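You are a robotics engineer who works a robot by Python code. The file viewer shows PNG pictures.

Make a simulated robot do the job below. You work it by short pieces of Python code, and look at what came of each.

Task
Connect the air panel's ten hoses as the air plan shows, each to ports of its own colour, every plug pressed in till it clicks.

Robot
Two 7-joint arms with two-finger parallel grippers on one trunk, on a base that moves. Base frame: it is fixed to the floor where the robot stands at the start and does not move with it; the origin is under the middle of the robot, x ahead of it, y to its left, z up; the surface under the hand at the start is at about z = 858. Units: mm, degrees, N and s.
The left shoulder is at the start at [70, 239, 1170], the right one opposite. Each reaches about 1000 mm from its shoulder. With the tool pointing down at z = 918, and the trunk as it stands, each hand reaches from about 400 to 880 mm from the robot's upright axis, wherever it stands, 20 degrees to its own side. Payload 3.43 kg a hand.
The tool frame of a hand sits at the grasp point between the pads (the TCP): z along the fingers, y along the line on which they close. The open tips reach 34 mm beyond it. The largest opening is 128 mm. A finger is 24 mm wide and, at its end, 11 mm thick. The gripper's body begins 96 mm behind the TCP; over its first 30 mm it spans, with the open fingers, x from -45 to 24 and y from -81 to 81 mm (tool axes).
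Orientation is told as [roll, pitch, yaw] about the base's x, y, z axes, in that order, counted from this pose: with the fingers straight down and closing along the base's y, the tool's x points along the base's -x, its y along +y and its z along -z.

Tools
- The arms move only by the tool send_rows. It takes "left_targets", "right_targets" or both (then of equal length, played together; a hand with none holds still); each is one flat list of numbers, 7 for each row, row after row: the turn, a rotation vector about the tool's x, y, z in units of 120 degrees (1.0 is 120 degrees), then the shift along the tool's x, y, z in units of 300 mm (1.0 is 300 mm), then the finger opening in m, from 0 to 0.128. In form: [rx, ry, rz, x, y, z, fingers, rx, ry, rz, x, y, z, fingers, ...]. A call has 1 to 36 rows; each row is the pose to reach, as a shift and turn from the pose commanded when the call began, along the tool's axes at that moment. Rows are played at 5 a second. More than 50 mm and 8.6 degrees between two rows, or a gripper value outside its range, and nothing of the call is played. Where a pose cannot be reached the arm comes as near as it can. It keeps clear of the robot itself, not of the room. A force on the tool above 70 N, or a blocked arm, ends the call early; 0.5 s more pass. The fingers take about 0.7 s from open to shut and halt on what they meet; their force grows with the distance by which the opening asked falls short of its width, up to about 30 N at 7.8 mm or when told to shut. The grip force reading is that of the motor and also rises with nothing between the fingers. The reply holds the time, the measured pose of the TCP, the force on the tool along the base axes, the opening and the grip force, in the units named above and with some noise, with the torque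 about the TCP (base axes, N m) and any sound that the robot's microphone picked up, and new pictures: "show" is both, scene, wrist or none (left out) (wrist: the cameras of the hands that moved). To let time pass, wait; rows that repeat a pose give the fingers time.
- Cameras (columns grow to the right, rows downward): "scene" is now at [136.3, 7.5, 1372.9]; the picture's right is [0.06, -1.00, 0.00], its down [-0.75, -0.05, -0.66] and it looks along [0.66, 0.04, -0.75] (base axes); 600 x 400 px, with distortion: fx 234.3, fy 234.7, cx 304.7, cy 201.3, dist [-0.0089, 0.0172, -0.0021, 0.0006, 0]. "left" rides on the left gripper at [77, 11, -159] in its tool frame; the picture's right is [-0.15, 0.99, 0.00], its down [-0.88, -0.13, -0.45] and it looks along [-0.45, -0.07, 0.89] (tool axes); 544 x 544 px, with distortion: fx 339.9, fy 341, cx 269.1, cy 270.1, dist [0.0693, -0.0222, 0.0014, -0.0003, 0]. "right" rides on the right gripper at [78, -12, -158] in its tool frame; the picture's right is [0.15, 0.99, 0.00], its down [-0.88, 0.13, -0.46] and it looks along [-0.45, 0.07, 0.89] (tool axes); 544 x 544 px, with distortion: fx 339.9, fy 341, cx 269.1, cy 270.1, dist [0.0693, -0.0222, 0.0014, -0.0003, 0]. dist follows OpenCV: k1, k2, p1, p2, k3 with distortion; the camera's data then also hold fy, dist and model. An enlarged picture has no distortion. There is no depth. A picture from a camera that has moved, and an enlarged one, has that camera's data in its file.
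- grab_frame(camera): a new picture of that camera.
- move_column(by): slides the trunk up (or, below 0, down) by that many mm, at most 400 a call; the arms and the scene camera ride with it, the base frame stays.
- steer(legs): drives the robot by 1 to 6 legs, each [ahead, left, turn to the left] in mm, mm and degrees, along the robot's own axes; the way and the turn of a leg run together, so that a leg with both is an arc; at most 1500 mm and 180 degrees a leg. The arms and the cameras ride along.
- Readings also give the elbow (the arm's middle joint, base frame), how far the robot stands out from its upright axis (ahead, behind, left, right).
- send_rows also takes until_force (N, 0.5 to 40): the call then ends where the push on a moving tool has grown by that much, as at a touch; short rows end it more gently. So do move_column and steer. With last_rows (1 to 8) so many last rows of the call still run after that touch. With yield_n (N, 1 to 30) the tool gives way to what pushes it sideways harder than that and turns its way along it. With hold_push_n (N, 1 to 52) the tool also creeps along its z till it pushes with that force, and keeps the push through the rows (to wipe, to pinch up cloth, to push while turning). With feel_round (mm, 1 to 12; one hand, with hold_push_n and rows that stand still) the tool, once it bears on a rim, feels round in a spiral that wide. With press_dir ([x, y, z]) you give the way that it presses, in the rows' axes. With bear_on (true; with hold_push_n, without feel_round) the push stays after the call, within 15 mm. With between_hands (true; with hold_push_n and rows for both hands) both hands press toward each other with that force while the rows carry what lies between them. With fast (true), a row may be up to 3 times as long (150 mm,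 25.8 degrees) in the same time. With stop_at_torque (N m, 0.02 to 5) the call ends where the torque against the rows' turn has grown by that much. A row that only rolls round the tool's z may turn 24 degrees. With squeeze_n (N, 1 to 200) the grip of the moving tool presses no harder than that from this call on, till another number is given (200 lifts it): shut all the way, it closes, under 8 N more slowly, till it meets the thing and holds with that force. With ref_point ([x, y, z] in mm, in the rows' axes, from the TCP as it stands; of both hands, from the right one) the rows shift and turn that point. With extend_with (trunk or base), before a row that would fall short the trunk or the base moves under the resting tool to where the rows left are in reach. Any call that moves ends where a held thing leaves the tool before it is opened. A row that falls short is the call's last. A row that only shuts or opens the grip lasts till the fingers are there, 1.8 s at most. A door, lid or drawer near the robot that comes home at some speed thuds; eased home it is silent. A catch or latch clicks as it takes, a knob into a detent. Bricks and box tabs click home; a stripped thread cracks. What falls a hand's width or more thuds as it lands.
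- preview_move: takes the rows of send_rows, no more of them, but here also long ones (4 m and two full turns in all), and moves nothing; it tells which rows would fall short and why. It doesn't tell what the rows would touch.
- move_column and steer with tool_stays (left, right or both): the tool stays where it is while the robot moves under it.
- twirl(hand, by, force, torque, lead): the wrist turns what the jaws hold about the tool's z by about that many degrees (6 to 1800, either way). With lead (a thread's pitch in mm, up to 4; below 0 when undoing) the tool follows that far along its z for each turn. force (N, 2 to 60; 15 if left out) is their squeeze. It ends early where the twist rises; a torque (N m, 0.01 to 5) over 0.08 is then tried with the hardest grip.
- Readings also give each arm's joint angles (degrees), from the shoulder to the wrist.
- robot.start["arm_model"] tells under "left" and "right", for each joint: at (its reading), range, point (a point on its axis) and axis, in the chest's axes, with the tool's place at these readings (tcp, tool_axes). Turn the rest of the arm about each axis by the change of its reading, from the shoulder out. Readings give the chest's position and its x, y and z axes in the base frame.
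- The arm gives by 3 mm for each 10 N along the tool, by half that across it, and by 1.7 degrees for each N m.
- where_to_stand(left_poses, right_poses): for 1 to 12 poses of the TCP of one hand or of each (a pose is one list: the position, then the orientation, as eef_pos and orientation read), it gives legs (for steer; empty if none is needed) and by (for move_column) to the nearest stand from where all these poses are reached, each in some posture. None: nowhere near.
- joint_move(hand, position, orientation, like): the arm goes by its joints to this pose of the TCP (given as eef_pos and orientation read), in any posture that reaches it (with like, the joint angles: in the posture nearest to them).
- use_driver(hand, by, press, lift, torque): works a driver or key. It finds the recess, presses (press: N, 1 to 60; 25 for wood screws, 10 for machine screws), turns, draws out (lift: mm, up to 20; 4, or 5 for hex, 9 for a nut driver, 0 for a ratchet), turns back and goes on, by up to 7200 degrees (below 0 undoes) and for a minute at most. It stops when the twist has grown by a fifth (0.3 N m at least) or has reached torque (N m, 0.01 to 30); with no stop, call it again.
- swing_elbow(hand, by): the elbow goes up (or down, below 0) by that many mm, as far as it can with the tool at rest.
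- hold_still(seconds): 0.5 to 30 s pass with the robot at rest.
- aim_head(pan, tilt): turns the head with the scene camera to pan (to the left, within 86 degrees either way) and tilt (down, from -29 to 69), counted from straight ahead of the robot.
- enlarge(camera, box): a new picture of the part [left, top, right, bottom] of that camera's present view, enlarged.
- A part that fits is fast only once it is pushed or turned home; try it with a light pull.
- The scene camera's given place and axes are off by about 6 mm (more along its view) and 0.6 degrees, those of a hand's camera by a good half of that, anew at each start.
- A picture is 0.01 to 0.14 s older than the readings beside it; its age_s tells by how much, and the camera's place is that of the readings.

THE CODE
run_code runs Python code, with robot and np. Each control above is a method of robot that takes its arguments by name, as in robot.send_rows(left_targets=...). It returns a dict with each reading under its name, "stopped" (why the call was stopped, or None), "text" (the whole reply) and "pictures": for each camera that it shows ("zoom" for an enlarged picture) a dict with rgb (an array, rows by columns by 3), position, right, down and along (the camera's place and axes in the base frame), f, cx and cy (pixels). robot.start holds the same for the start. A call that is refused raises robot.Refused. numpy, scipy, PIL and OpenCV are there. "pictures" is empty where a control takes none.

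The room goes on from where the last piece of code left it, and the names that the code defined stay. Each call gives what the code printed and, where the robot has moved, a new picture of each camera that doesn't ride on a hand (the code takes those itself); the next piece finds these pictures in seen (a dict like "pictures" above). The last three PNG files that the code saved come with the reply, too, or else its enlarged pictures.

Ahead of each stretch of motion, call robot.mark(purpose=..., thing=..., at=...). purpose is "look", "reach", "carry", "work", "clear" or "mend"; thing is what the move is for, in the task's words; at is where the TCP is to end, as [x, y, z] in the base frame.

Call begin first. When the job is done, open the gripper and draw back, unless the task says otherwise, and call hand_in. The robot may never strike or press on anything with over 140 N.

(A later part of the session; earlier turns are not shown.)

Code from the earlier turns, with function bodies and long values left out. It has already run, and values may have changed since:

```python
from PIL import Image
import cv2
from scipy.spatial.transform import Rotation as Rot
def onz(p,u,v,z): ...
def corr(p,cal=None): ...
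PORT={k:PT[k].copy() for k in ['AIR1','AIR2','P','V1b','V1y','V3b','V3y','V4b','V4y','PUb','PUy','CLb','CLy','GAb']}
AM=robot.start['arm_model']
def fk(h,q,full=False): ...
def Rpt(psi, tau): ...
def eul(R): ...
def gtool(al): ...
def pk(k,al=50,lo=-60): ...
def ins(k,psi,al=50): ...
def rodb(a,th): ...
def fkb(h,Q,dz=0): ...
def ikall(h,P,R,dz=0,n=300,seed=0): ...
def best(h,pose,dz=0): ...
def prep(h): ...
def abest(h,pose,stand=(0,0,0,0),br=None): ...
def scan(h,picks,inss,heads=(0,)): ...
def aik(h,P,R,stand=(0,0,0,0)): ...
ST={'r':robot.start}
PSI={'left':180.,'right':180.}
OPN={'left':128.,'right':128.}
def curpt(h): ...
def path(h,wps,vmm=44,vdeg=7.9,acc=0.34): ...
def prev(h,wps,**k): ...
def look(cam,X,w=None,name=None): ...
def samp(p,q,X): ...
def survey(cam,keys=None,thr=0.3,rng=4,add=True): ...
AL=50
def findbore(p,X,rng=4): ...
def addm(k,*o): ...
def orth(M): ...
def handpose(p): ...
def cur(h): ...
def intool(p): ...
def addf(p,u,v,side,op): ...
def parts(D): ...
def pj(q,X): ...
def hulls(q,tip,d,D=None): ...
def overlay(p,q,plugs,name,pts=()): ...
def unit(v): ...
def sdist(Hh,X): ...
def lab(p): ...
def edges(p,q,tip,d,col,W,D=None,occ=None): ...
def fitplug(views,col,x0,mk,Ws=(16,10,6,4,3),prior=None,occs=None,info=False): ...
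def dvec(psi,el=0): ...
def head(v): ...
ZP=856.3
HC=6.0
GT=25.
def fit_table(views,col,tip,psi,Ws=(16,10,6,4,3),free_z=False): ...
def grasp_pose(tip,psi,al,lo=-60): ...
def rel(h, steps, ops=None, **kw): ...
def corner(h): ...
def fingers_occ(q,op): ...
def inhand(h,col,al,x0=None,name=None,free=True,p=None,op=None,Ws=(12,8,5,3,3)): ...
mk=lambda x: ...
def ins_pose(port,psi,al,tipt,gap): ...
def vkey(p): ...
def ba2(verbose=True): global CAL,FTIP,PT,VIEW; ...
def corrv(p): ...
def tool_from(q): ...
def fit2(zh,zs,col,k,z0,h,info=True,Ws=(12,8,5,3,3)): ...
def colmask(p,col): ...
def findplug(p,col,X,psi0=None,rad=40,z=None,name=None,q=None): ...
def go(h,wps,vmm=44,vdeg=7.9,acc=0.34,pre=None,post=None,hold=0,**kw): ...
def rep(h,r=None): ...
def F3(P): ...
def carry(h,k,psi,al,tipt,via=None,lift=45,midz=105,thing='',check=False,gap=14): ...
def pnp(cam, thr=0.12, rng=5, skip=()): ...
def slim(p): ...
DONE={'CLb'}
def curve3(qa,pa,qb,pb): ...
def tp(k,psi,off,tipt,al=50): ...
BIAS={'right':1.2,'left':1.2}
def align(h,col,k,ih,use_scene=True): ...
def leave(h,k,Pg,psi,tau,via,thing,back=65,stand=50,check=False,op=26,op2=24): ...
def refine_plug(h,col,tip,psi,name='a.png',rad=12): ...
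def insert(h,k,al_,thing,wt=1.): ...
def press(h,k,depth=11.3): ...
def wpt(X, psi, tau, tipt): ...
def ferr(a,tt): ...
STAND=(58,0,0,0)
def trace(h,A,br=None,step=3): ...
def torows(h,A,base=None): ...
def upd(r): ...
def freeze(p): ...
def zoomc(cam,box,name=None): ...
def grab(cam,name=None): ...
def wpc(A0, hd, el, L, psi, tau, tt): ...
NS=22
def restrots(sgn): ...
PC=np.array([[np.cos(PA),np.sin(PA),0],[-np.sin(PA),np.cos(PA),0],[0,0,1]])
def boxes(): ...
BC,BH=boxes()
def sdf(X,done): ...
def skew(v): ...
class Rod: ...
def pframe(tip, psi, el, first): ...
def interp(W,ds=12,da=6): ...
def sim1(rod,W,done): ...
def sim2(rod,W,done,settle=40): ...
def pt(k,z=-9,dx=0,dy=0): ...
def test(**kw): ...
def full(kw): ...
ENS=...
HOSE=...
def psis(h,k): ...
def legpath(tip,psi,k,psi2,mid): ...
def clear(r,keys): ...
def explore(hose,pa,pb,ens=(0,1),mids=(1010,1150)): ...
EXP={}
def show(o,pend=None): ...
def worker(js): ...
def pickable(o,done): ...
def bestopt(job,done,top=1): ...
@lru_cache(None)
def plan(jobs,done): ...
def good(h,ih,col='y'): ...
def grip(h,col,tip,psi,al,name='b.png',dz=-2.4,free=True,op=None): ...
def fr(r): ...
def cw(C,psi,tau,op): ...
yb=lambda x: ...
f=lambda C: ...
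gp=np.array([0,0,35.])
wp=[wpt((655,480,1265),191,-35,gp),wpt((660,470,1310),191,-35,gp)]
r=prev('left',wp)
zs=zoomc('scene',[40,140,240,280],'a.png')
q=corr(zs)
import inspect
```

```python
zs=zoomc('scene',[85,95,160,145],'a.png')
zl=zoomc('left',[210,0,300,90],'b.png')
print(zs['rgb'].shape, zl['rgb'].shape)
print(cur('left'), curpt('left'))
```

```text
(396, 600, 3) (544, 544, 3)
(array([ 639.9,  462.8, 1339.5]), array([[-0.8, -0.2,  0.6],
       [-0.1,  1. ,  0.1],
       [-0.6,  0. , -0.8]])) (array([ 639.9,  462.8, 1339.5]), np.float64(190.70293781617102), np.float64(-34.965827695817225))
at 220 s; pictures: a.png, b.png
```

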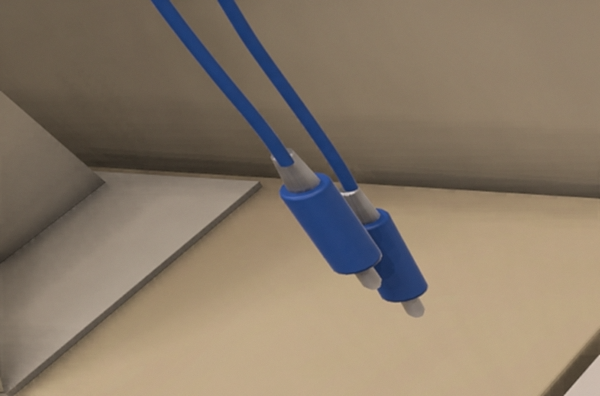

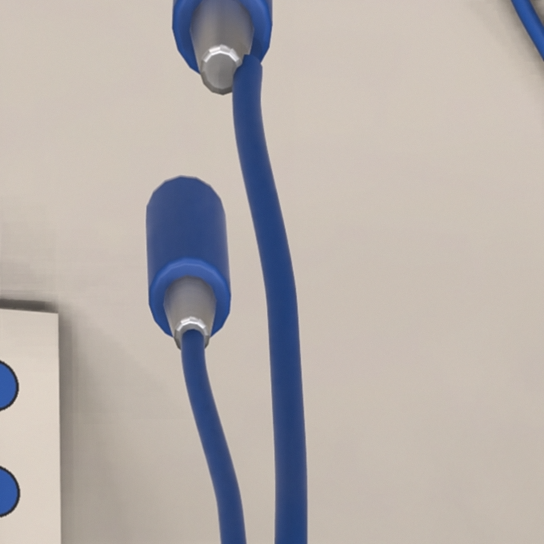

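```python
def topview(p,x0,x1,y0,y1,z=ZP-3,s=2.,name=None,grid=50):
    q=corr(p); xs=np.arange(x1,x0,-1/s); ys=np.arange(y1,y0,-1/s); GX,GY=np.meshgrid(xs,ys,indexing='ij')
    U=pj(q,np.stack([GX,GY,np.full_like(GX,z)],-1)).astype(np.float32)
    im=cv2.remap(p['rgb'],U[...,0],U[...,1],cv2.INTER_CUBIC)
    if grid:
        for x in range(int(np.ceil(x0/grid))*grid,int(x1)+1,grid):
            r=int((x1-x)*s); cv2.line(im,(0,r),(12,r),(255,0,0),1); cv2.putText(im,str(x),(14,r+4),0,.38,(200,0,0),1)
            for y in range(int(np.ceil(y0/grid))*grid,int(y1)+1,grid): cv2.drawMarker(im,(int((y1-y)*s),r),(255,0,0),0,5,1)
        for y in range(int(np.ceil(y0/grid))*grid,int(y1)+1,grid):
            c=int((y1-y)*s); cv2.putText(im,str(y),(c-12,12),0,.38,(200,0,0),1)
    if name: Image.fromarray(im).save(name)
    return im
from PIL import Image
z=zoomc('scene',[30,130,260,283])
im=topview(z,350,900,180,680,s=1.6,name='a.png')
zs=zoomc('scene',[85,95,160,145],'b.png'); zl=zoomc('left',[210,0,300,90],'c.png')
```

```text
at 223 s; pictures: a.png, b.png, c.png
```

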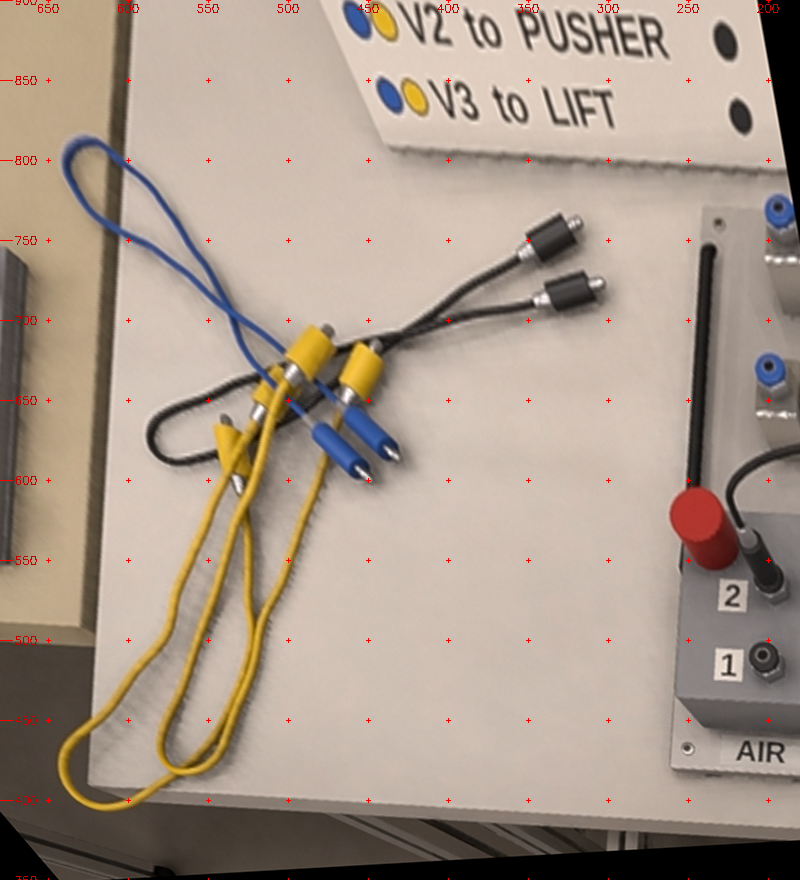

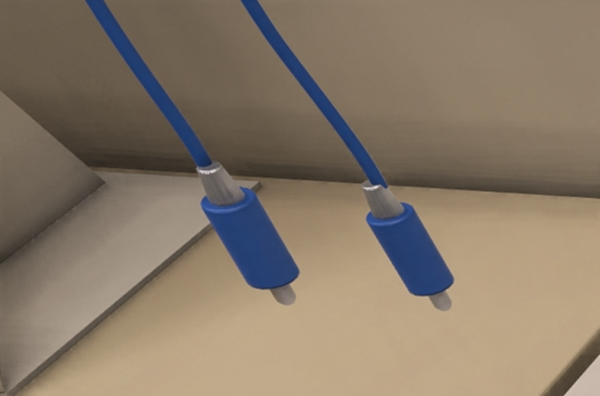

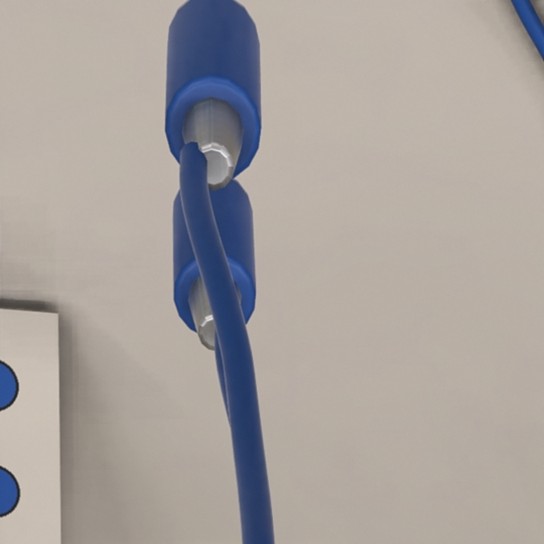

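```python
import time
t0=time.time()
def cand(name,g,ps,L=255):
    c=np.array(g)+L*dvec(ps)[:2]; n=dvec(ps+90)[:2]
    HOSE[name]=(tuple(c+14*n),tuple(c-14*n),ps,'left')
cand('c150',(655,310),150); cand('c180',(675,350),180); cand('c205',(665,405),205)
print(HOSE['c180'], HOSE['bA'])
RES={}
for nm in ['c150','c180']:
    RES[nm]=explore(nm,'PUb','V2b',ens=(0,),mids=(1010,1150))
    print(nm,len(RES[nm]),time.time()-t0)
```

```text
((np.float64(420.0), np.float64(336.00000000000006)), (np.float64(420.0), np.float64(364.00000000000006)), 180, 'left') ((456, 426), (446, 453), 200, 'left')
c150 72 154.65750932693481
c180 72 310.3178870677948
at 223 s; pictures: none, as the robot has not moved
```

```python
for nm in RES:
    job=(nm,'PUb','V2b'); EXP[job]=RES[nm]
    pend=[k for k in PORT if k not in DONE and k not in job[1:]]
    for v,o in bestopt(job,DONE,top=7): print('%.0f'%v,end=' '); show(o,pend)
    print()
for ps,g in ((150,(655,310)),(180,(675,350))):
    c=np.r_[np.array(g)+255*dvec(ps)[:2],ZP]
    print(ps,abest('left',grasp_pose(c,ps,50),STAND), abest('left',(np.r_[g,893.],ps,0),STAND))
```

```text
37 c150 L PUb 210 -> V2b 95 1150 own 99 free [([445, 452, 852], 144)] hp [[718, -20, 984]] [('LIy', 38), ('GAb', 45), ('V2y', 46)]
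36 c150 R PUb 70 -> V2b 50 1150 own 146 free [([447, 401, 852], 122)] hp [[687, -10, 877]] [('LIy', 37), ('PUy', 41), ('V2y', 46)]
33 c150 R PUb 70 -> V2b 95 1150 own 128 free [([447, 401, 852], 122)] hp [[681, 3, 858]] [('LIy', 34), ('PUy', 41), ('V2y', 46)]
31 c150 R V2b 0 -> PUb 210 1010 own 71 free [([452, 417, 852], 110)] hp [[592, 114, 846]] [('V1b', 32), ('V2y', 48), ('PUy', 52)]
29 c150 R PUb 70 -> V2b 0 1150 own 159 free [([447, 401, 852], 122)] hp [[702, -16, 886]] [('LIy', 31), ('GAb', 38), ('V2y', 46)]
28 c150 L PUb 70 -> V2b 0 1010 own 105 free [([486, 404, 852], 120)] hp [[623, 11, 851]] [('PUy', 29), ('V2y', 46), ('V3b', 52)]
27 c150 R PUb 70 -> V2b 50 1010 own 60 free [([447, 401, 852], 122)] hp [[533, 46, 850]] [('PUy', 28), ('V2y', 46), ('V1b', 48)]

37 c180 L PUb 210 -> V2b 95 1150 own 99 free [([416, 374, 852], 162)] hp [[718, -20, 984]] [('LIy', 38), ('GAb', 45), ('V2y', 46)]
23 c180 R V2b 0 -> PUb 210 1010 own 71 free [([435, 356, 852], 122)] hp [[592, 115, 846]] [('V1b', 32), ('V2y', 48), ('PUy', 51)]
20 c180 R PUb 70 -> V2b 50 1150 own 146 free [([421, 341, 852], 141)] hp [[687, -11, 877]] [('LIy', 37), ('PUy', 41), ('V2y', 46)]
20 c180 L PUb 70 -> V2b 0 1010 own 104 free [([442, 363, 852], 136)] hp [[623, 11, 851]] [('PUy', 29), ('V2y', 46), ('V3b', 52)]
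18 c180 L PUb 70 -> V2b 50 1010 own 109 free [([442, 363, 852], 136)] hp [[622, 22, 850]] [('PUy', 27), ('V2y', 46), ('V1b', 50)]
17 c180 R PUb 140 -> V2b 50 1010 own 111 free [([423, 333, 852], 150)] hp [[617, 40, 845]] [('PUy', 26), ('V2y', 46), ('V1b', 50)]
17 c180 R PUb 70 -> V2b 95 1150 own 128 free [([421, 341, 852], 141)] hp [[681, 3, 858]] [('LIy', 34), ('PUy', 42), ('V2y', 46)]

150 (np.float64(12.491989739356015), array([ 103.5,   46.2, -133. ,  104.3,  110.2, -102.5,   20.1])) (np.float64(36.93024415000765), array([  99.4,   49.7, -110.1,  102.7,   93.2,  -76.1,   21.6]))
180 (np.float64(17.620104866504448), array([ 101.2,   48.5, -129.4,  100.2,  127.6,  -95.5,   39.7])) (np.float64(36.867401051415044), array([  97.2,   51.9, -107.1,   97.1,   93. ,  -78.1,   44.2]))
at 223 s; pictures: none, as the robot has not moved
```

```python
gp=np.array([0,0,35.])
def gw(X,psi,tau): return (np.array(X,float)-Rpt(psi,tau)@gp,psi,tau)
G=np.array([655,310,0.]); d=dvec(150)
wpl=[gw(G+d*135+[0,0,1150],158,-35),gw(G+d*95+[0,0,1060],151,-28),gw(G+d*35+[0,0,950],150,-12),gw(G+[0,0,858],150,0)]
for w in wpl: print(w)
r=prev('left',wpl)
print(AM['left']['range']); print(ST['r']['left_joint angles'])
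trace('left',path('left',wpl))
```

```text
(array([ 519.5,  385. , 1178.7]), 158, -35)
(array([ 558.4,  365.5, 1090.9]), 151, -28)
(array([618.4, 331.1, 984.2]), 150, -12)
(array([655., 310., 893.]), 150, 0)
15 rows: every row is in reach
[[-66.0, 170.0], [-23.0, 147.0], [-147.0, 147.0], [2.0, 144.0], [-164.0, 164.0], [-115.0, 115.0], [-172.0, 172.0]]
[-4.7, 135.0, 21.7, 97.4, 117.1, -65.7, 34.6]
0 [ 628.  458. 1333.  189.  -35.] [-12. 125.  40. 100. 107. -78.  39.] m 22 elb [ 206.  580. 1420.]
3 [ 547.  418. 1265.  171.  -35.] [-16. 107.  56. 119. 104. -85.  35.] m 25 elb [ 188.  641. 1309.]
6 [ 526.  378. 1151.  155.  -34.] [-16.  99.  44. 131. 102. -74.  25.] m 13 elb [ 174.  659. 1249.]
9 [ 586.  350. 1043.  150.  -21.] [-36. 115.  39. 124.  99. -59.  21.] m 20 elb [ 265.  619. 1316.]
12 [640. 318. 933. 150.  -5.] [-55. 135.  38. 109. 105. -55.  19.] m 11 elb [ 402.  529. 1329.]
at 226 s; pictures: scene
```

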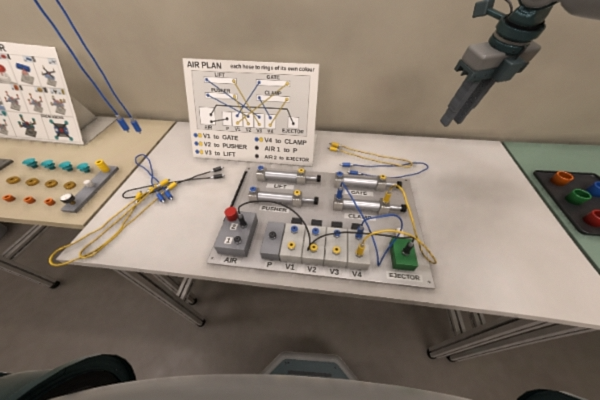

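```python
G=np.array([662,308,0.]); d=dvec(150)
wpl=[gw(G+d*165+[0,0,1150],156,-35),gw(G+d*115+[0,0,1050],150,-28),gw(G+d*40+[0,0,945],150,-12),gw(G+[0,0,860],150,0)]
r=prev('left',wpl)
if 'every row' in r['text']:
    robot.mark(purpose='carry',thing='blue hose',at=F3(wpl[-1][0]))
    r=go('left',wpl,vmm=30)
    z=zoomc('scene',[30,130,260,283]); im=topview(z,350,900,180,680,s=1.6,name='a.png'); grab('left','b.png')
```

```text
16 rows: every row is in reach
left t 235.0 pos [664.2 309.9 894.8] psi 150.2 tau 0.0 F [0.3, 0.4, 0.2] open 3.3 grip 29.8 q [-59 144  32 102 113 -50  15]
   err [ 2.2  1.9 -0.2]
at 235 s; pictures: scene, a.png, b.png
```

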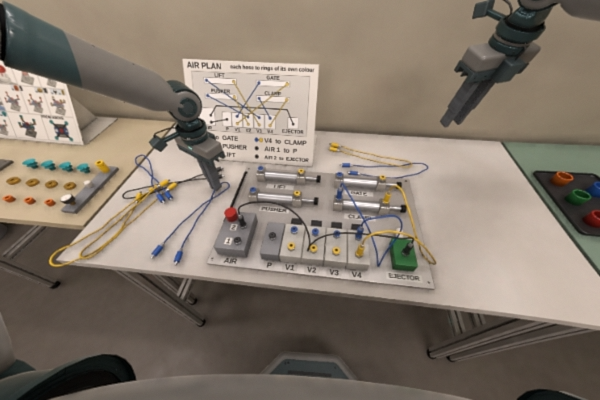

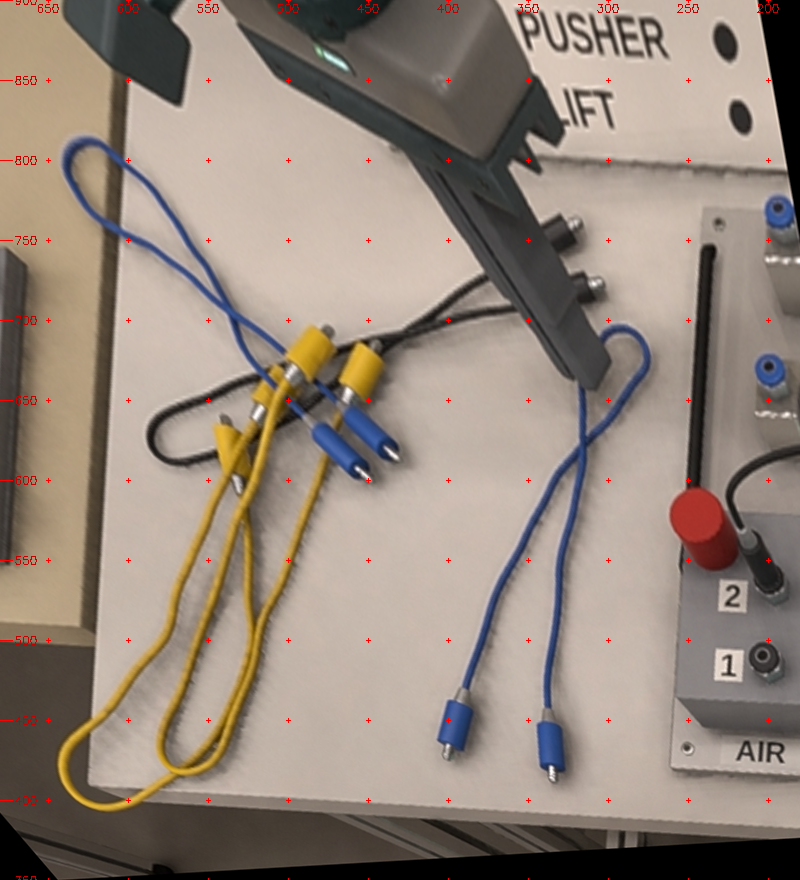

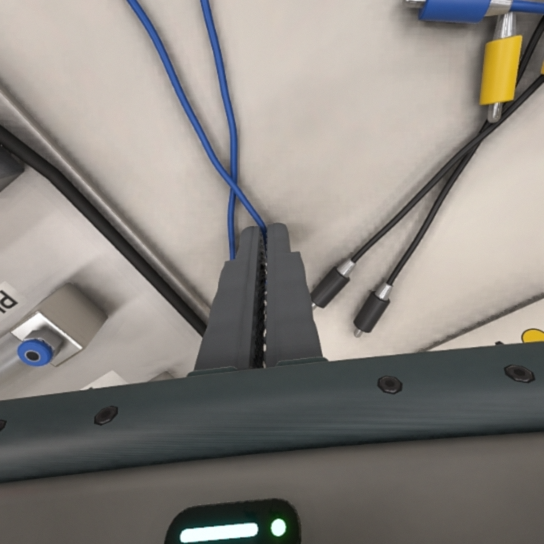

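```python
print([m for m in dir(Rod) if not m.startswith('__')], NS)
zs=look('scene',[450,365,ZP],70)
tA,pA=findplug(zs,'b',[437,336],182,rad=20,name='a.png'); tB,pB=findplug(zs,'b',[449,395],165,rad=20,name='b.png')
Pg,psi,tau=grasp_pose(tA,pA,AL,lo=0)
P0=cur('left')[0]
wp=[(P0+[0,0,60],150,0,24),(np.array([545,335,990.]),168,28),(Pg+[0,0,45],psi,tau,24)]
OPN['left']=0
prev('left',wp); trace('left',path('left',wp),step=2)
```

```text
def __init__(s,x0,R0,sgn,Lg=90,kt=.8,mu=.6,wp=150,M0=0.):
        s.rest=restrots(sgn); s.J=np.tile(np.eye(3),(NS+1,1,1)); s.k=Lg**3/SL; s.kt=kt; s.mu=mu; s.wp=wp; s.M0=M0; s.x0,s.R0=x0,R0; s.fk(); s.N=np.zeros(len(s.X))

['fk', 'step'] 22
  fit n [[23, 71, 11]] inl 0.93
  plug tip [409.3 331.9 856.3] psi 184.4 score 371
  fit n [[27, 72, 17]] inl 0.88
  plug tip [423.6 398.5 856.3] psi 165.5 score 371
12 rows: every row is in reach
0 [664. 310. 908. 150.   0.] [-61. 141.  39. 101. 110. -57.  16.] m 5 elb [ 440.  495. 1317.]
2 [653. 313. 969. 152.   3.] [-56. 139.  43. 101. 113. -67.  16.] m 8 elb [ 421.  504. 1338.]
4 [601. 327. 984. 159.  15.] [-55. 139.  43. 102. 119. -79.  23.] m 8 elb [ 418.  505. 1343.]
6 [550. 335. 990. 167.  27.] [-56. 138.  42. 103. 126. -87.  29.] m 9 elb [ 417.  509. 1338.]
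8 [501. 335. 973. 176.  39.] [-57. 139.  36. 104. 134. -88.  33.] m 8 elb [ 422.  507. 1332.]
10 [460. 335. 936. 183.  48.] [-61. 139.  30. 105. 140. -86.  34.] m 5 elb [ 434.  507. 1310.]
at 235 s; pictures: scene, a.png, b.png
```

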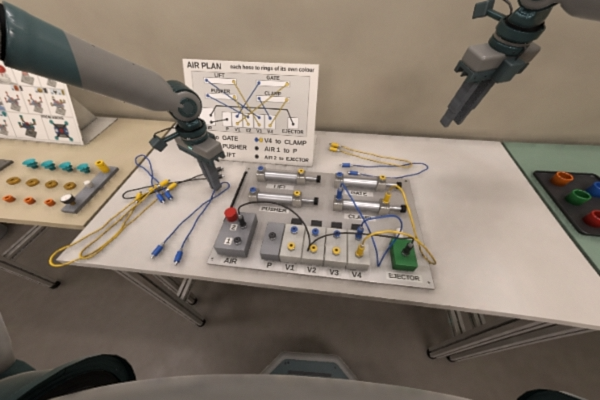

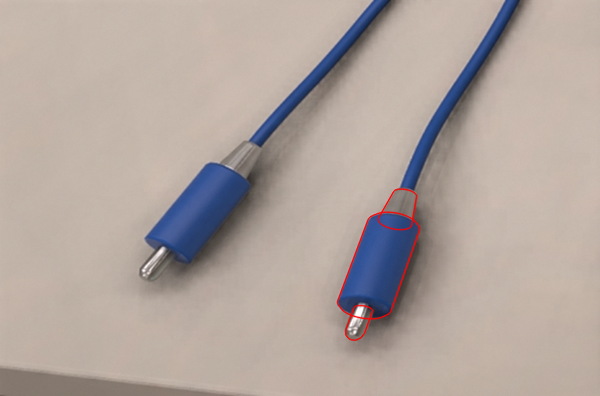

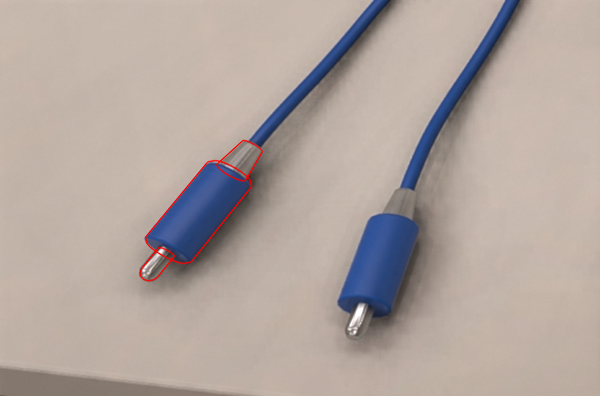

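```python
def bothbr(h,pose):
    Q,el=aik(h,pose[0],Rpt(pose[1],pose[2]),STAND); rg=np.array(AM[h]['range']); M=np.minimum(Q-rg[:,0],rg[:,1]-Q).min(1); out=[]
    for m in ((Q[:,1]<90)&(Q[:,5]<0)&(el[:,2]>1010),(Q[:,1]>=90)&(Q[:,5]<0),(Q[:,1]<90)&(Q[:,5]>0)&(el[:,2]>1010)):
        if m.any(): j=np.argmax(np.where(m,M,-999)); out.append((round(M[j]),np.round(Q[j]).astype(int).tolist()))
        else: out.append(None)
    return out
tt0=gtool(AL)[0]+GT*gtool(AL)[1]
for nm,pose in [('pickA',(Pg,psi,tau)),('pickB',grasp_pose(tB,pB,AL,lo=0))]+[(k+str(ps),ins_pose(PORT[k],ps,AL,tt0,0)) for k,ps in (('PUb',70),('PUb',210),('V2b',50),('V2b',95),('LIb',210),('V3b',95))]:
    print(nm,bothbr('left',pose))
qa=np.array(bothbr('left',(np.array([650,315,1000.]),152,3))[1][1],float); qb=np.array(bothbr('left',(np.array([470,335,990.]),182,45))[0][1],float)
print(qa,qb)
for s in np.linspace(0,1,9):
    P,R=fk('left',qa+(qb-qa)*s); print(np.round(P+[58,0,0]),np.round(R[:,2],2))
```

```text
pickA [(20, [98, 51, -124, 102, 128, -95, 46]), (1, [-65, 144, 23, 102, 144, -78, 29]), (20, [98, 51, -124, 102, -52, 95, -134])]
pickB [(14, [101, 48, -129, 101, 119, -101, 30]), (0, [-66, 145, 24, 101, 131, -85, 19]), (14, [101, 48, -129, 101, -61, 101, -150])]
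PUb70 [(40, [84, 52, -88, 95, 124, -74, -73]), (3, [-62, 140, 37, 95, 161, -54, -102]), (47, [92, 51, -100, 95, -50, 68, 103])]
PUb210 [(11, [101, 28, -111, 133, 58, -101, 136]), (-8, [-73, 155, 62, 133, 60, -94, 140]), (11, [101, 28, -111, 133, -122, 101, -44])]
V2b50 [(33, [72, 33, -73, 111, 111, -78, -56]), (-5, [-71, 152, 56, 111, 145, -47, -83]), (33, [72, 33, -73, 111, -69, 78, 124])]
V2b95 [(9, [61, 40, -63, 135, 77, -70, 3]), (0, [-63, 147, 47, 135, 67, -17, 27]), (9, [111, 38, -125, 135, -107, 24, -161])]
LIb210 [(27, [107, 24, -119, 117, 60, -86, 127]), (-9, [-73, 156, 61, 117, 60, -86, 127]), (27, [107, 24, -119, 117, -120, 86, -53])]
V3b95 [(10, [65, 33, -69, 134, 72, -70, 10]), (-4, [-70, 151, 58, 134, 64, -25, 33]), (10, [92, 35, -101, 134, -108, 43, -160])]
[-55. 137.  48. 101. 113. -73.  16.] [ 117.   49. -132.  106.  135.  -98.   44.]
[ 708.  316. 1005.] [-0.  0. -1.]
[ 649.  477. 1050.] [-0.1  0.1 -1. ]
[ 563.  563. 1036.] [-0.1 -0.1 -1. ]
[503. 568. 979.] [-0.1 -0.3 -0.9]
[488. 509. 922.] [-0.2 -0.5 -0.8]
[499. 424. 896.] [-0.3 -0.6 -0.7]
[511. 351. 904.] [-0.5 -0.5 -0.7]
[518. 319. 935.] [-0.7 -0.3 -0.7]
[524. 336. 988.] [-0.7 -0.  -0.7]
at 235 s; pictures: none, as the robot has not moved
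```

```python
def allq(h,pose,flip):
    Q,el=aik(h,pose[0],Rpt(pose[1],pose[2]),STAND); rg=np.array(AM[h]['range']); M=np.minimum(Q-rg[:,0],rg[:,1]-Q).min(1)
    m=((Q[:,1]>=90)==flip)&(Q[:,5]<0)&(M>3)&(el[:,2]>1010); return Q[m]
for S in [(np.array([640,315,1000.]),152,3),(np.array([600,330,1040.]),155,0),(np.array([560,340,1050.]),160,0),(np.array([540,340,1040.]),165,0)]:
    qa=np.array(bothbr('left',S)[1][1],float)
    for E in [(np.array([470,335,990.]),182,45),(np.array([465,335,960.]),184,48)]:
        best=None
        for qb in allq('left',E,False)[::2]:
            Pp=fkb('left',qa+(qb-qa)*np.linspace(0,1,21)[:,None])[0]+[58,0,0]; u=unit(E[0]-S[0]); V=Pp-S[0]; dev=np.linalg.norm(V-np.outer(V@u,u),axis=1).max(); L=np.linalg.norm(np.diff(Pp,axis=0),axis=1).sum()
            if best is None or L<best[0]: best=(L,dev,Pp[:,2].min(),Pp[:,1].min(),np.round(qb))
        print(S[0],qa,E[0],np.round(best[:4]),best[4])
```

```text
[ 640.  315. 1000.] [-54. 136.  47. 103. 113. -72.  18.] [470. 335. 990.] [661. 237. 923. 317.] [  97.   56. -101.  106.  128. -111.   56.]
[ 640.  315. 1000.] [-54. 136.  47. 103. 113. -72.  18.] [465. 335. 960.] [668. 243. 905. 317.] [  92.   56. -101.  104.  128. -110.   56.]
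[ 600.  330. 1040.] [-49. 129.  51. 111. 111. -77.  24.] [470. 335. 990.] [552. 198. 934. 328.] [  97.   56. -101.  106.  128. -111.   56.]
[ 600.  330. 1040.] [-49. 129.  51. 111. 111. -77.  24.] [465. 335. 960.] [559. 202. 915. 328.] [  92.   56. -101.  104.  128. -110.   56.]
[ 560.  340. 1050.] [-42. 126.  45. 118. 112. -76.  30.] [470. 335. 990.] [468. 166. 938. 336.] [  97.   56. -101.  106.  128. -111.   56.]
[ 560.  340. 1050.] [-42. 126.  45. 118. 112. -76.  30.] [465. 335. 960.] [474. 169. 919. 336.] [  92.   56. -101.  104.  128. -110.   56.]
[ 540.  340. 1040.] [-41. 124.  43. 122. 111. -75.  37.] [470. 335. 990.] [428. 152. 935. 336.] [  97.   56. -101.  106.  128. -111.   56.]
[ 540.  340. 1040.] [-41. 124.  43. 122. 111. -75.  37.] [465. 335. 960.] [433. 154. 917. 336.] [  92.   56. -101.  104.  128. -110.   56.]
at 235 s; pictures: none, as the robot has not moved
```

```python
R00=np.diag([-1.,1,-1])
def rpy(psi,tau): return [float(a) for a in Rot.from_matrix(Rpt(psi,tau)@R00.T).as_euler('xyz',degrees=True)]
print(rpy(*curpt('left')[1:]),ST['r']['left_orientation'])
assert np.allclose(rpy(*curpt('left')[1:]),ST['r']['left_orientation'],atol=2)
P0=cur('left')[0]
S=(np.array([560,340,1050.]),160,0,24)
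robot.mark(purpose='reach',thing='blue hose plug',at=F3(Pg))
r=go('left',[(P0+[-3,1,45],150,0,14),S],pre=12)
if not r['stopped']:
    try:
        r=upd(robot.joint_move(hand='left',position=[470.,335,1000.],orientation=rpy(182,45),like=[97.,56,-101,106,128,-111,56])); PSI['left']=182; rep('left',r)
    except robot.Refused as e: print('refused',e)
z=zoomc('scene',[30,130,260,283]); im=topview(z,350,900,180,680,s=1.6,name='a.png'); grab('left','b.png');
```

```text
[0.0, 0.042818655187224226, -29.787456365828476] [0.0, 0.1, -29.8]
left t 237.5 pos [ 556.9  340.2 1049.6] psi 160.1 tau -0.1 F [-0.5, 0.5, 0.4] open 24.0 grip 0.1 q [-32 133  30 119 118 -65  26]
   err [-3.1  0.2 -0.4]
left t 244.8 pos [ 472.2  335.  1000.3] psi 182.2 tau 45.1 F [-0.7, 0.6, 0.4] open 24.0 grip 0.1 q [ 100   56 -106  106  130 -109   55]
at 245 s; pictures: scene, a.png, b.png
```

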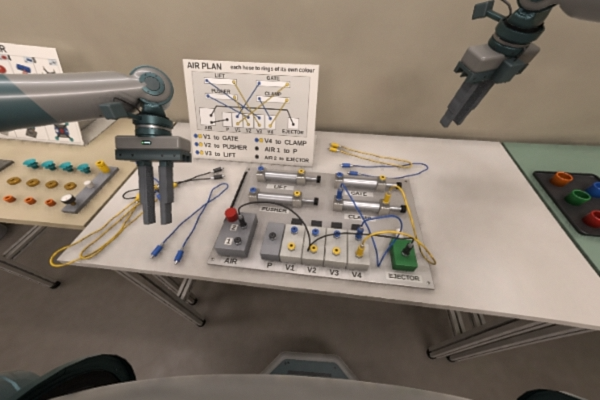

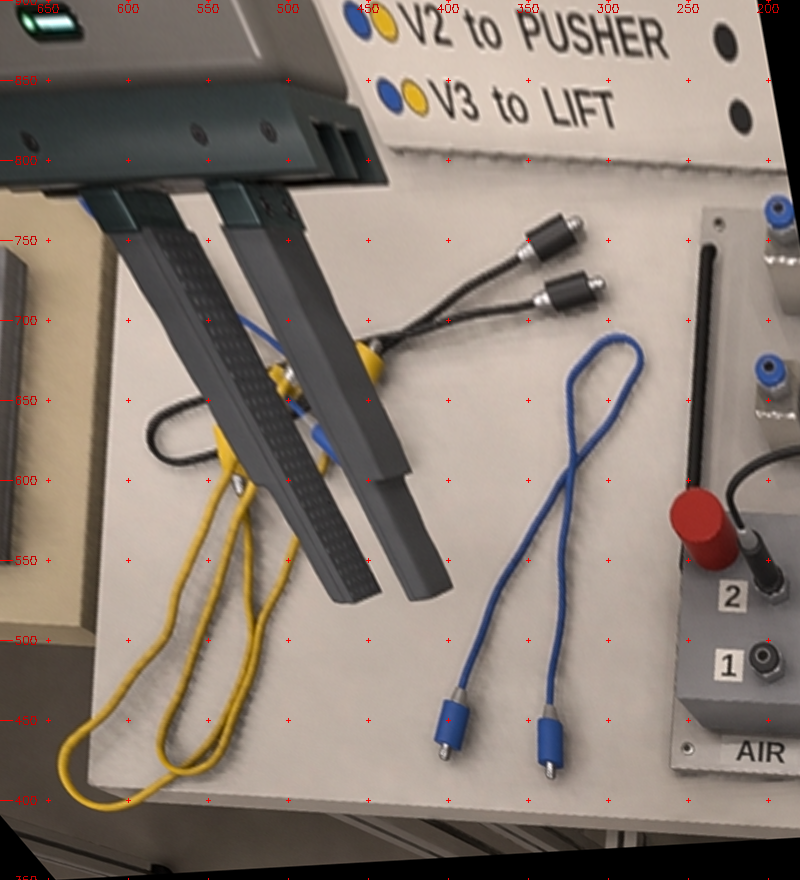

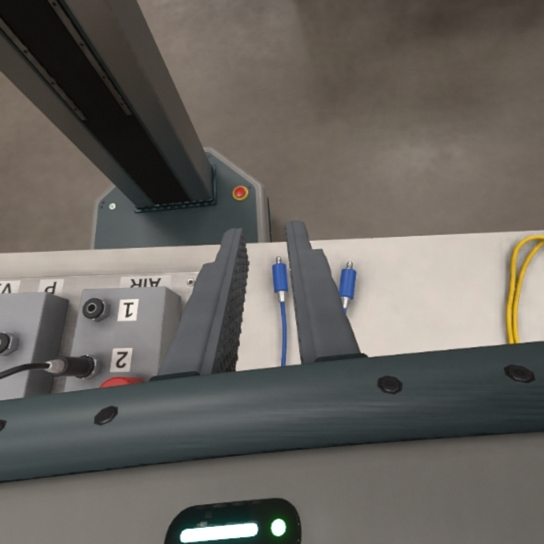

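```python
import matplotlib; matplotlib.use('Agg')
```

```text
Traceback (most recent call last):
  File "code133", line 1, in <module>
    import matplotlib; matplotlib.use('Agg')
    ^^^^^^^^^^^^^^^^^
ModuleNotFoundError: No module named 'matplotlib'
at 245 s; pictures: none, as the robot has not moved
```

```python
zs=look('scene',[450,365,ZP],70)
tA,pA=findplug(zs,'b',[432,335],182,rad=20); tB,pB=findplug(zs,'b',[446,395],165,rad=20)
def mkrod(tA,pA,tB,pB,sg,e):
    r=Rod(*pframe(tA,pA,0,True),sg,**ENS[e]); r.step(r.x0,r.R0,done=DONE,it=20)
    ft=r.x[-1]+9*r.R[-1][:,0]; fp=head(r.R[-1][:,0]); fp=(fp-pB+180)%360+pB-180
    sim2(r,[[ft[0],ft[1],ZP,fp,0],[*tB,pB,0]],DONE,settle=20); del r.roll
    r.step(r.x0,r.R0,done=DONE,it=10); return r
def drawrods(rods,name='c.png',x0=350,x1=900,y0=-320,y1=620,s=1.0,cols=None):
    im=np.full((int((x1-x0)*s),int((y1-y0)*s),3),235,np.uint8); f=lambda X:(int((y1-X[1])*s),int((x1-X[0])*s))
    for b in range(len(BC)):
        C=[BC[b]+(np.array([a,c,0])*BH[b])@PC for a,c in ((1,1),(1,-1),(-1,-1),(-1,1))]; cv2.polylines(im,[np.array([f(c) for c in C])],True,(150,150,150),1)
    cv2.line(im,f((372+.056*620,620)),f((372-.056*320,-320)),(0,0,0),1)
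    for k in PORT: cv2.circle(im,f(PORT[k]),int(7*s),(0,0,0),-1 if k in DONE else 1)
    for i,r in enumerate(rods):
        X=r if isinstance(r,np.ndarray) else r.X
        for a,b in zip(X[:-1],X[1:]):
            c=(cols or [(200,0,0),(0,140,0),(0,0,220),(200,120,0),(150,0,150),(0,150,150)])[i%6]; cv2.line(im,f(a),f(b),c,1 if a[2]<870 else 2 if a[2]<930 else 4)
    Image.fromarray(im).save(name)
out=[]
for e in (0,1,2):
    r=mkrod(tA,pA,tB,pB,-1,e); out.append(r.X.copy()); D=DONE|{'PUb'}
    sim1(r,legpath(tA,pA,'PUb',70,1020)+[pt('PUb')+[70,-90]],D); out.append(r.X.copy()); print(np.round(r.x[-1]+9*r.R[-1][:,0]),head(r.R[-1][:,0]))
drawrods(out)
```

```text
fit n [[18, 72, 12]] inl 0.95
  plug tip [411.5 333.5 856.3] psi 181.2 score 372
  fit n [[20, 72, 15]] inl 0.96
  plug tip [423.5 400.3 856.3] psi 166.3 score 373
[452. 379. 852.] 125.72561396475693
[455. 376. 852.] 127.26380969407577
[436. 401. 854.] 132.43713236092117
at 245 s; pictures: c.png
```

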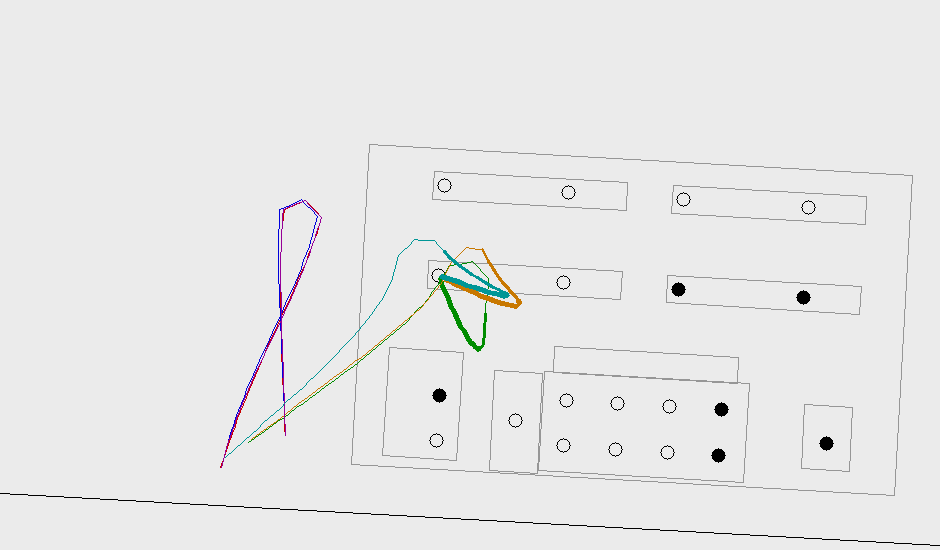

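```python
h='left'
Pg,psi,tau=grasp_pose(tA,pA,AL,lo=0)
print(HC,GT,BIAS)
robot.mark(purpose='reach',thing='blue hose plug',at=F3(Pg))
go(h,[(Pg+[0,0,45],psi,tau,24)])
tip2,psi2,el=refine_plug(h,'b',tA,pA)
print(tA,pA)
```

```text
6.0 25.0 {'right': 1.2, 'left': 1.2}
left t 246.2 pos [452.5 336.1 926.9] psi 181.1 tau 50.2 F [-0.1, 0.4, 0.4] open 24.0 grip 0.1 q [  92   54 -108  105  126 -106   52]
   err [-2.4  1.6  0.6]
  fit n [[22, 73, 15]] inl 0.91
  plug tip [411.4 334.6 856.3] psi 180.8 score 368
  refined [411.1 334.6 180.8] z 855.8 free fit z 854.8 el -2.6
[411.5 333.5 856.3] 181.23509163161353
at 246 s; pictures: scene, a.png
```

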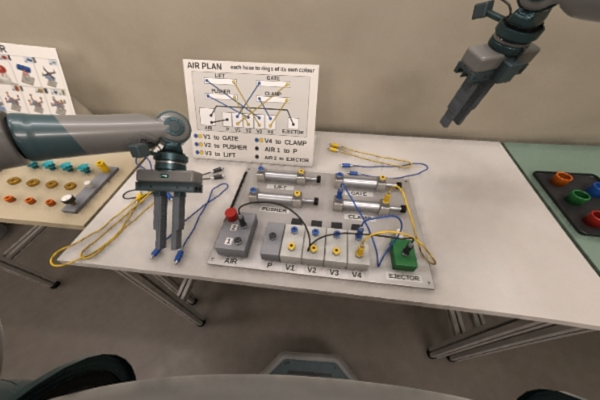

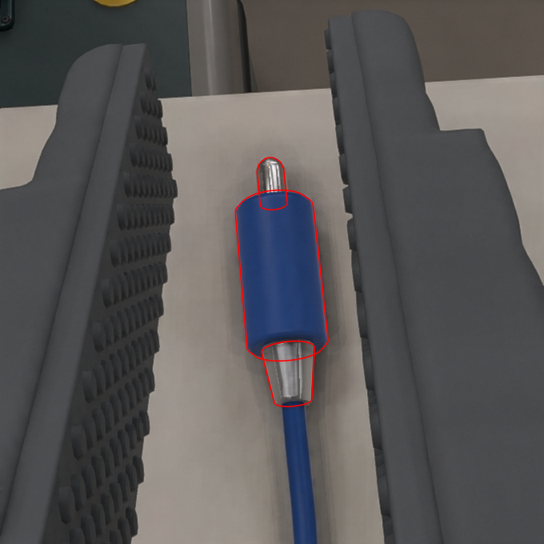

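```python
Pg,psi,tau=grasp_pose(tip2,psi2,AL,lo=0)
r=go(h,[(Pg+[0,0,-2.4]-0.6*dvec(psi),psi,tau,24)],vmm=18,until_force=4)
print(r['stopped'],corner(h))
r=rel(h,[[0,0,0]],ops=[0])
ih=inhand(h,'b',AL,name='b.png'); print(good(h,ih,'b'))
```

```text
left t 249.0 pos [456.2 332.7 880.7] psi 180.6 tau 49.8 F [0.6, 0.1, 1.1] open 24.0 grip 0.2 q [  89   52 -110  103  122 -102   50]
   ["stopped in row 5 (left hand): the force on the tool changed by as much as was asked; the commanded pose now lies on the row's line, as far along as the tool got"]
   err [ 1.2 -2.5  2.3]
stopped in row 5 (left hand): the force on the tool changed by as much as was asked; the commanded pose now lies on the row's line, as far along as the tool got [438.  332.6 849.6]
left t 249.6 pos [456.4 332.4 880.7] psi 180.6 tau 49.9 F [-0.4, -0.7, 2.8] open 12.5 grip 29.7 q [  89   52 -110  103  122 -102   49]
  fit n [[21, 10, 7]] inl 0.86
  in hand: along 2.51 side -0.11 up 0.60 yaw 0.19 pitch -1.29 tip [10.74 -0.11 50.83]
True
at 250 s; pictures: scene, b.png
```

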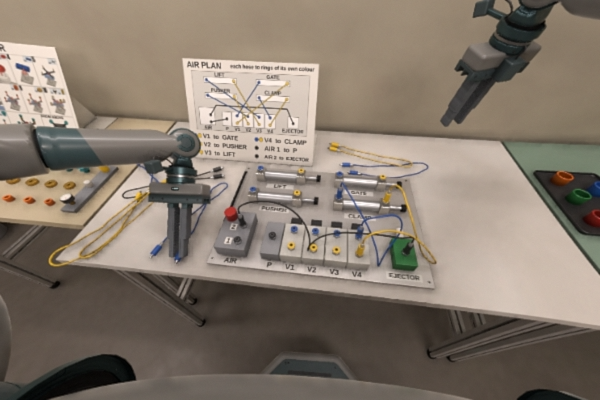

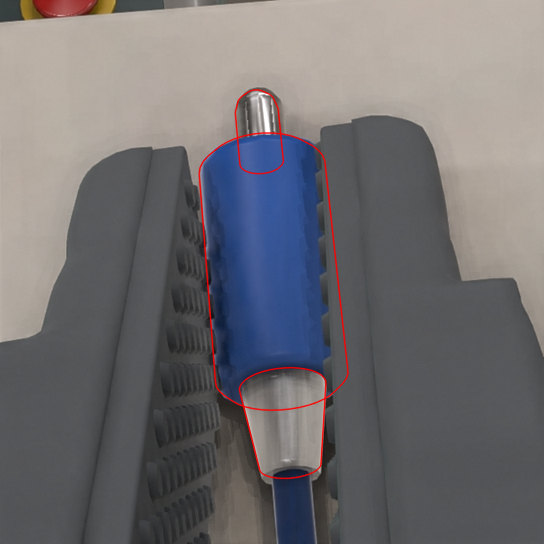

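```python
DZ={'right':-2.4,'left':-1.3}
wp=carry(h,'PUb',70,AL,ih[0],via=[wpt([535,275,1005],125,5,ih[0])],thing='blue hose plug to PUSHER')
if not ST['r']['stopped']: off=align(h,'b','PUb',ih)
```

```text
22 rows: every row is in reach
left t 254.7 pos [633.3 204.  963.3] psi 70.3 tau -40.0 F [0.2, 0.6, 0.0] open 12.5 grip 30.4 q [ 80  52 -79  96 121 -77 -69]
   err [ 0.1 -0.2  0.6]
  pnp left 7 ['AIR1', 'V1y', 'PUb', 'GAb', 'LIb', 'LIy', 'GAy'] [ 0.05 -0.56 -0.77  0.01 -0.01 -0.12] worst 1.5
  pnp scene 13  [ 0.03  0.    0.04 -0.01 -0.    0.01] worst 0.5
  fit n [[21, 9, 5], [12, 40, 8]] inl 0.87
  offset: model [ 1.21  1.49 14.97] [-0.13 -1.35]  fit [ 1.57  1.64 14.55] [1.24 1.51] along view 0.01
at 255 s; pictures: scene, a.png, b.png
```

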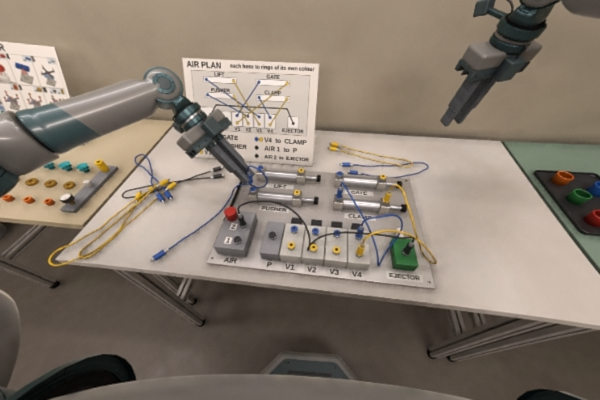

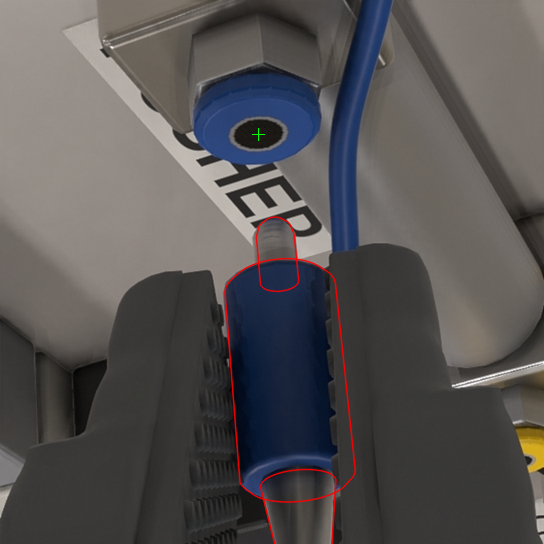

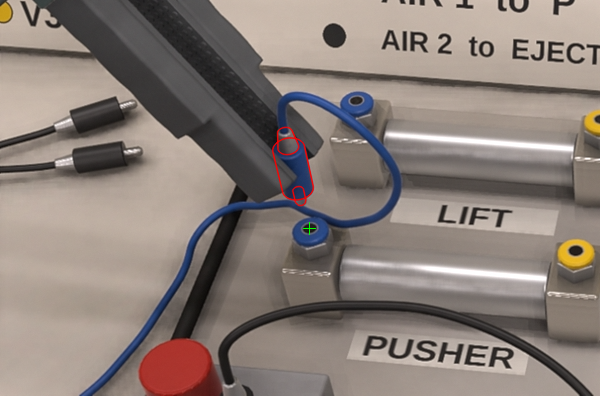

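```python
ok=insert(h,'PUb',off,'blue hose plug into PUSHER'); print(ok,DONE)
z=zoomc('scene',[100,130,330,283],'a.png')
```

```text
left t 256.7 pos [632.9 205.3 943.8] psi 70.2 tau -42.1 F [1.2, -1.2, 6.4] open 12.5 grip 30.2 q [ 78  52 -79  95 122 -77 -72]
left t 258.3 pos [633.5 203.5 938.1] psi 70.1 tau -42.4 F [0.9, 0.8, 17.3] open 12.5 grip 30.4 q [ 77  52 -80  94 122 -76 -73]
   ['heard: snap']
left t 259.2 pos [633.7 205.2 938.9] psi 70.1 tau -41.7 F [2.3, -2.2, 1.6] open 12.5 grip 29.8 q [ 78  52 -80  95 122 -76 -72]
True {'AIR2', 'EJ', 'PUb', 'CLy', 'V4y', 'CLb', 'V4b'}
at 259 s; pictures: scene, c.png, a.png
```

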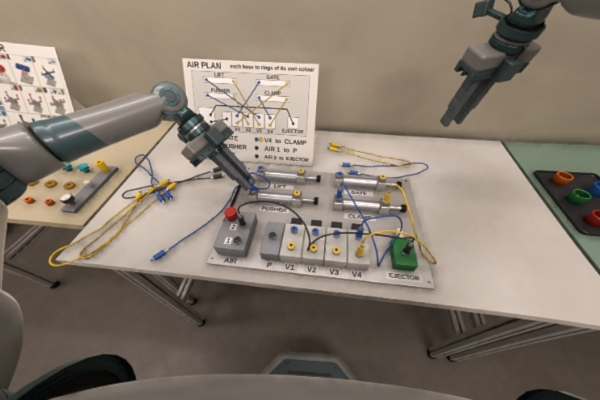

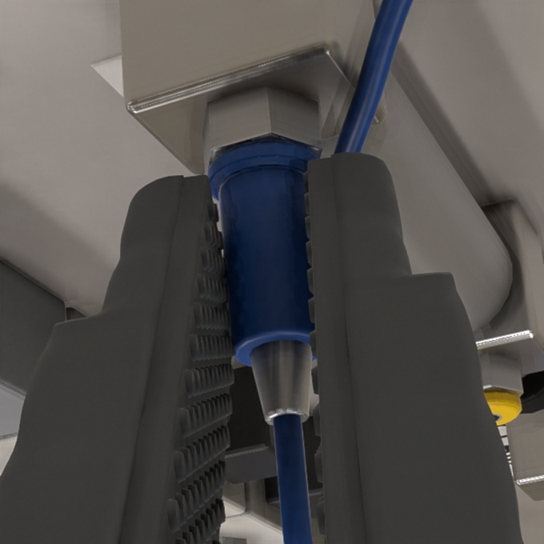

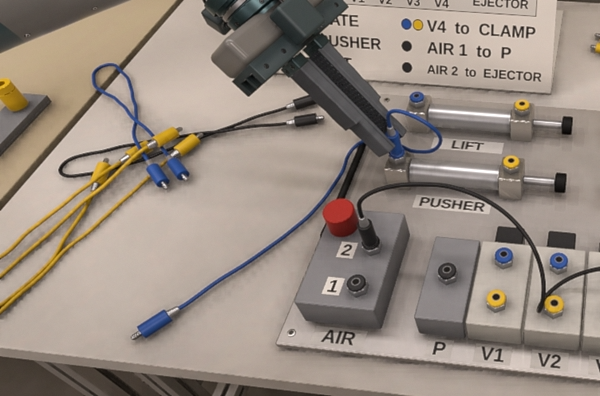

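```python
r=rel(h,[[0,0,.9],[0,0,1.7],[0,0,1.7]])
look(h,PORT['PUb']+[0,0,14],130,'c.png')
zs=look('scene',[445,385,ZP],70)
tB,pB=findplug(zs,'b',[443,390],150,rad=25,name='b.png')
zoomc('scene',[220,160,340,240],'a.png');
```

```text
left t 259.9 pos [633.6 204.6 937.8] psi 70.2 tau -41.6 F [3.3, -1.6, -2.0] open 12.5 grip 29.8 q [ 78  52 -80  95 122 -76 -72]
  fit n [[20, 71, 18]] inl 0.96
  plug tip [416.9 395.8 856.3] psi 137.2 score 364
at 260 s; pictures: scene, c.png, b.png, a.png
```

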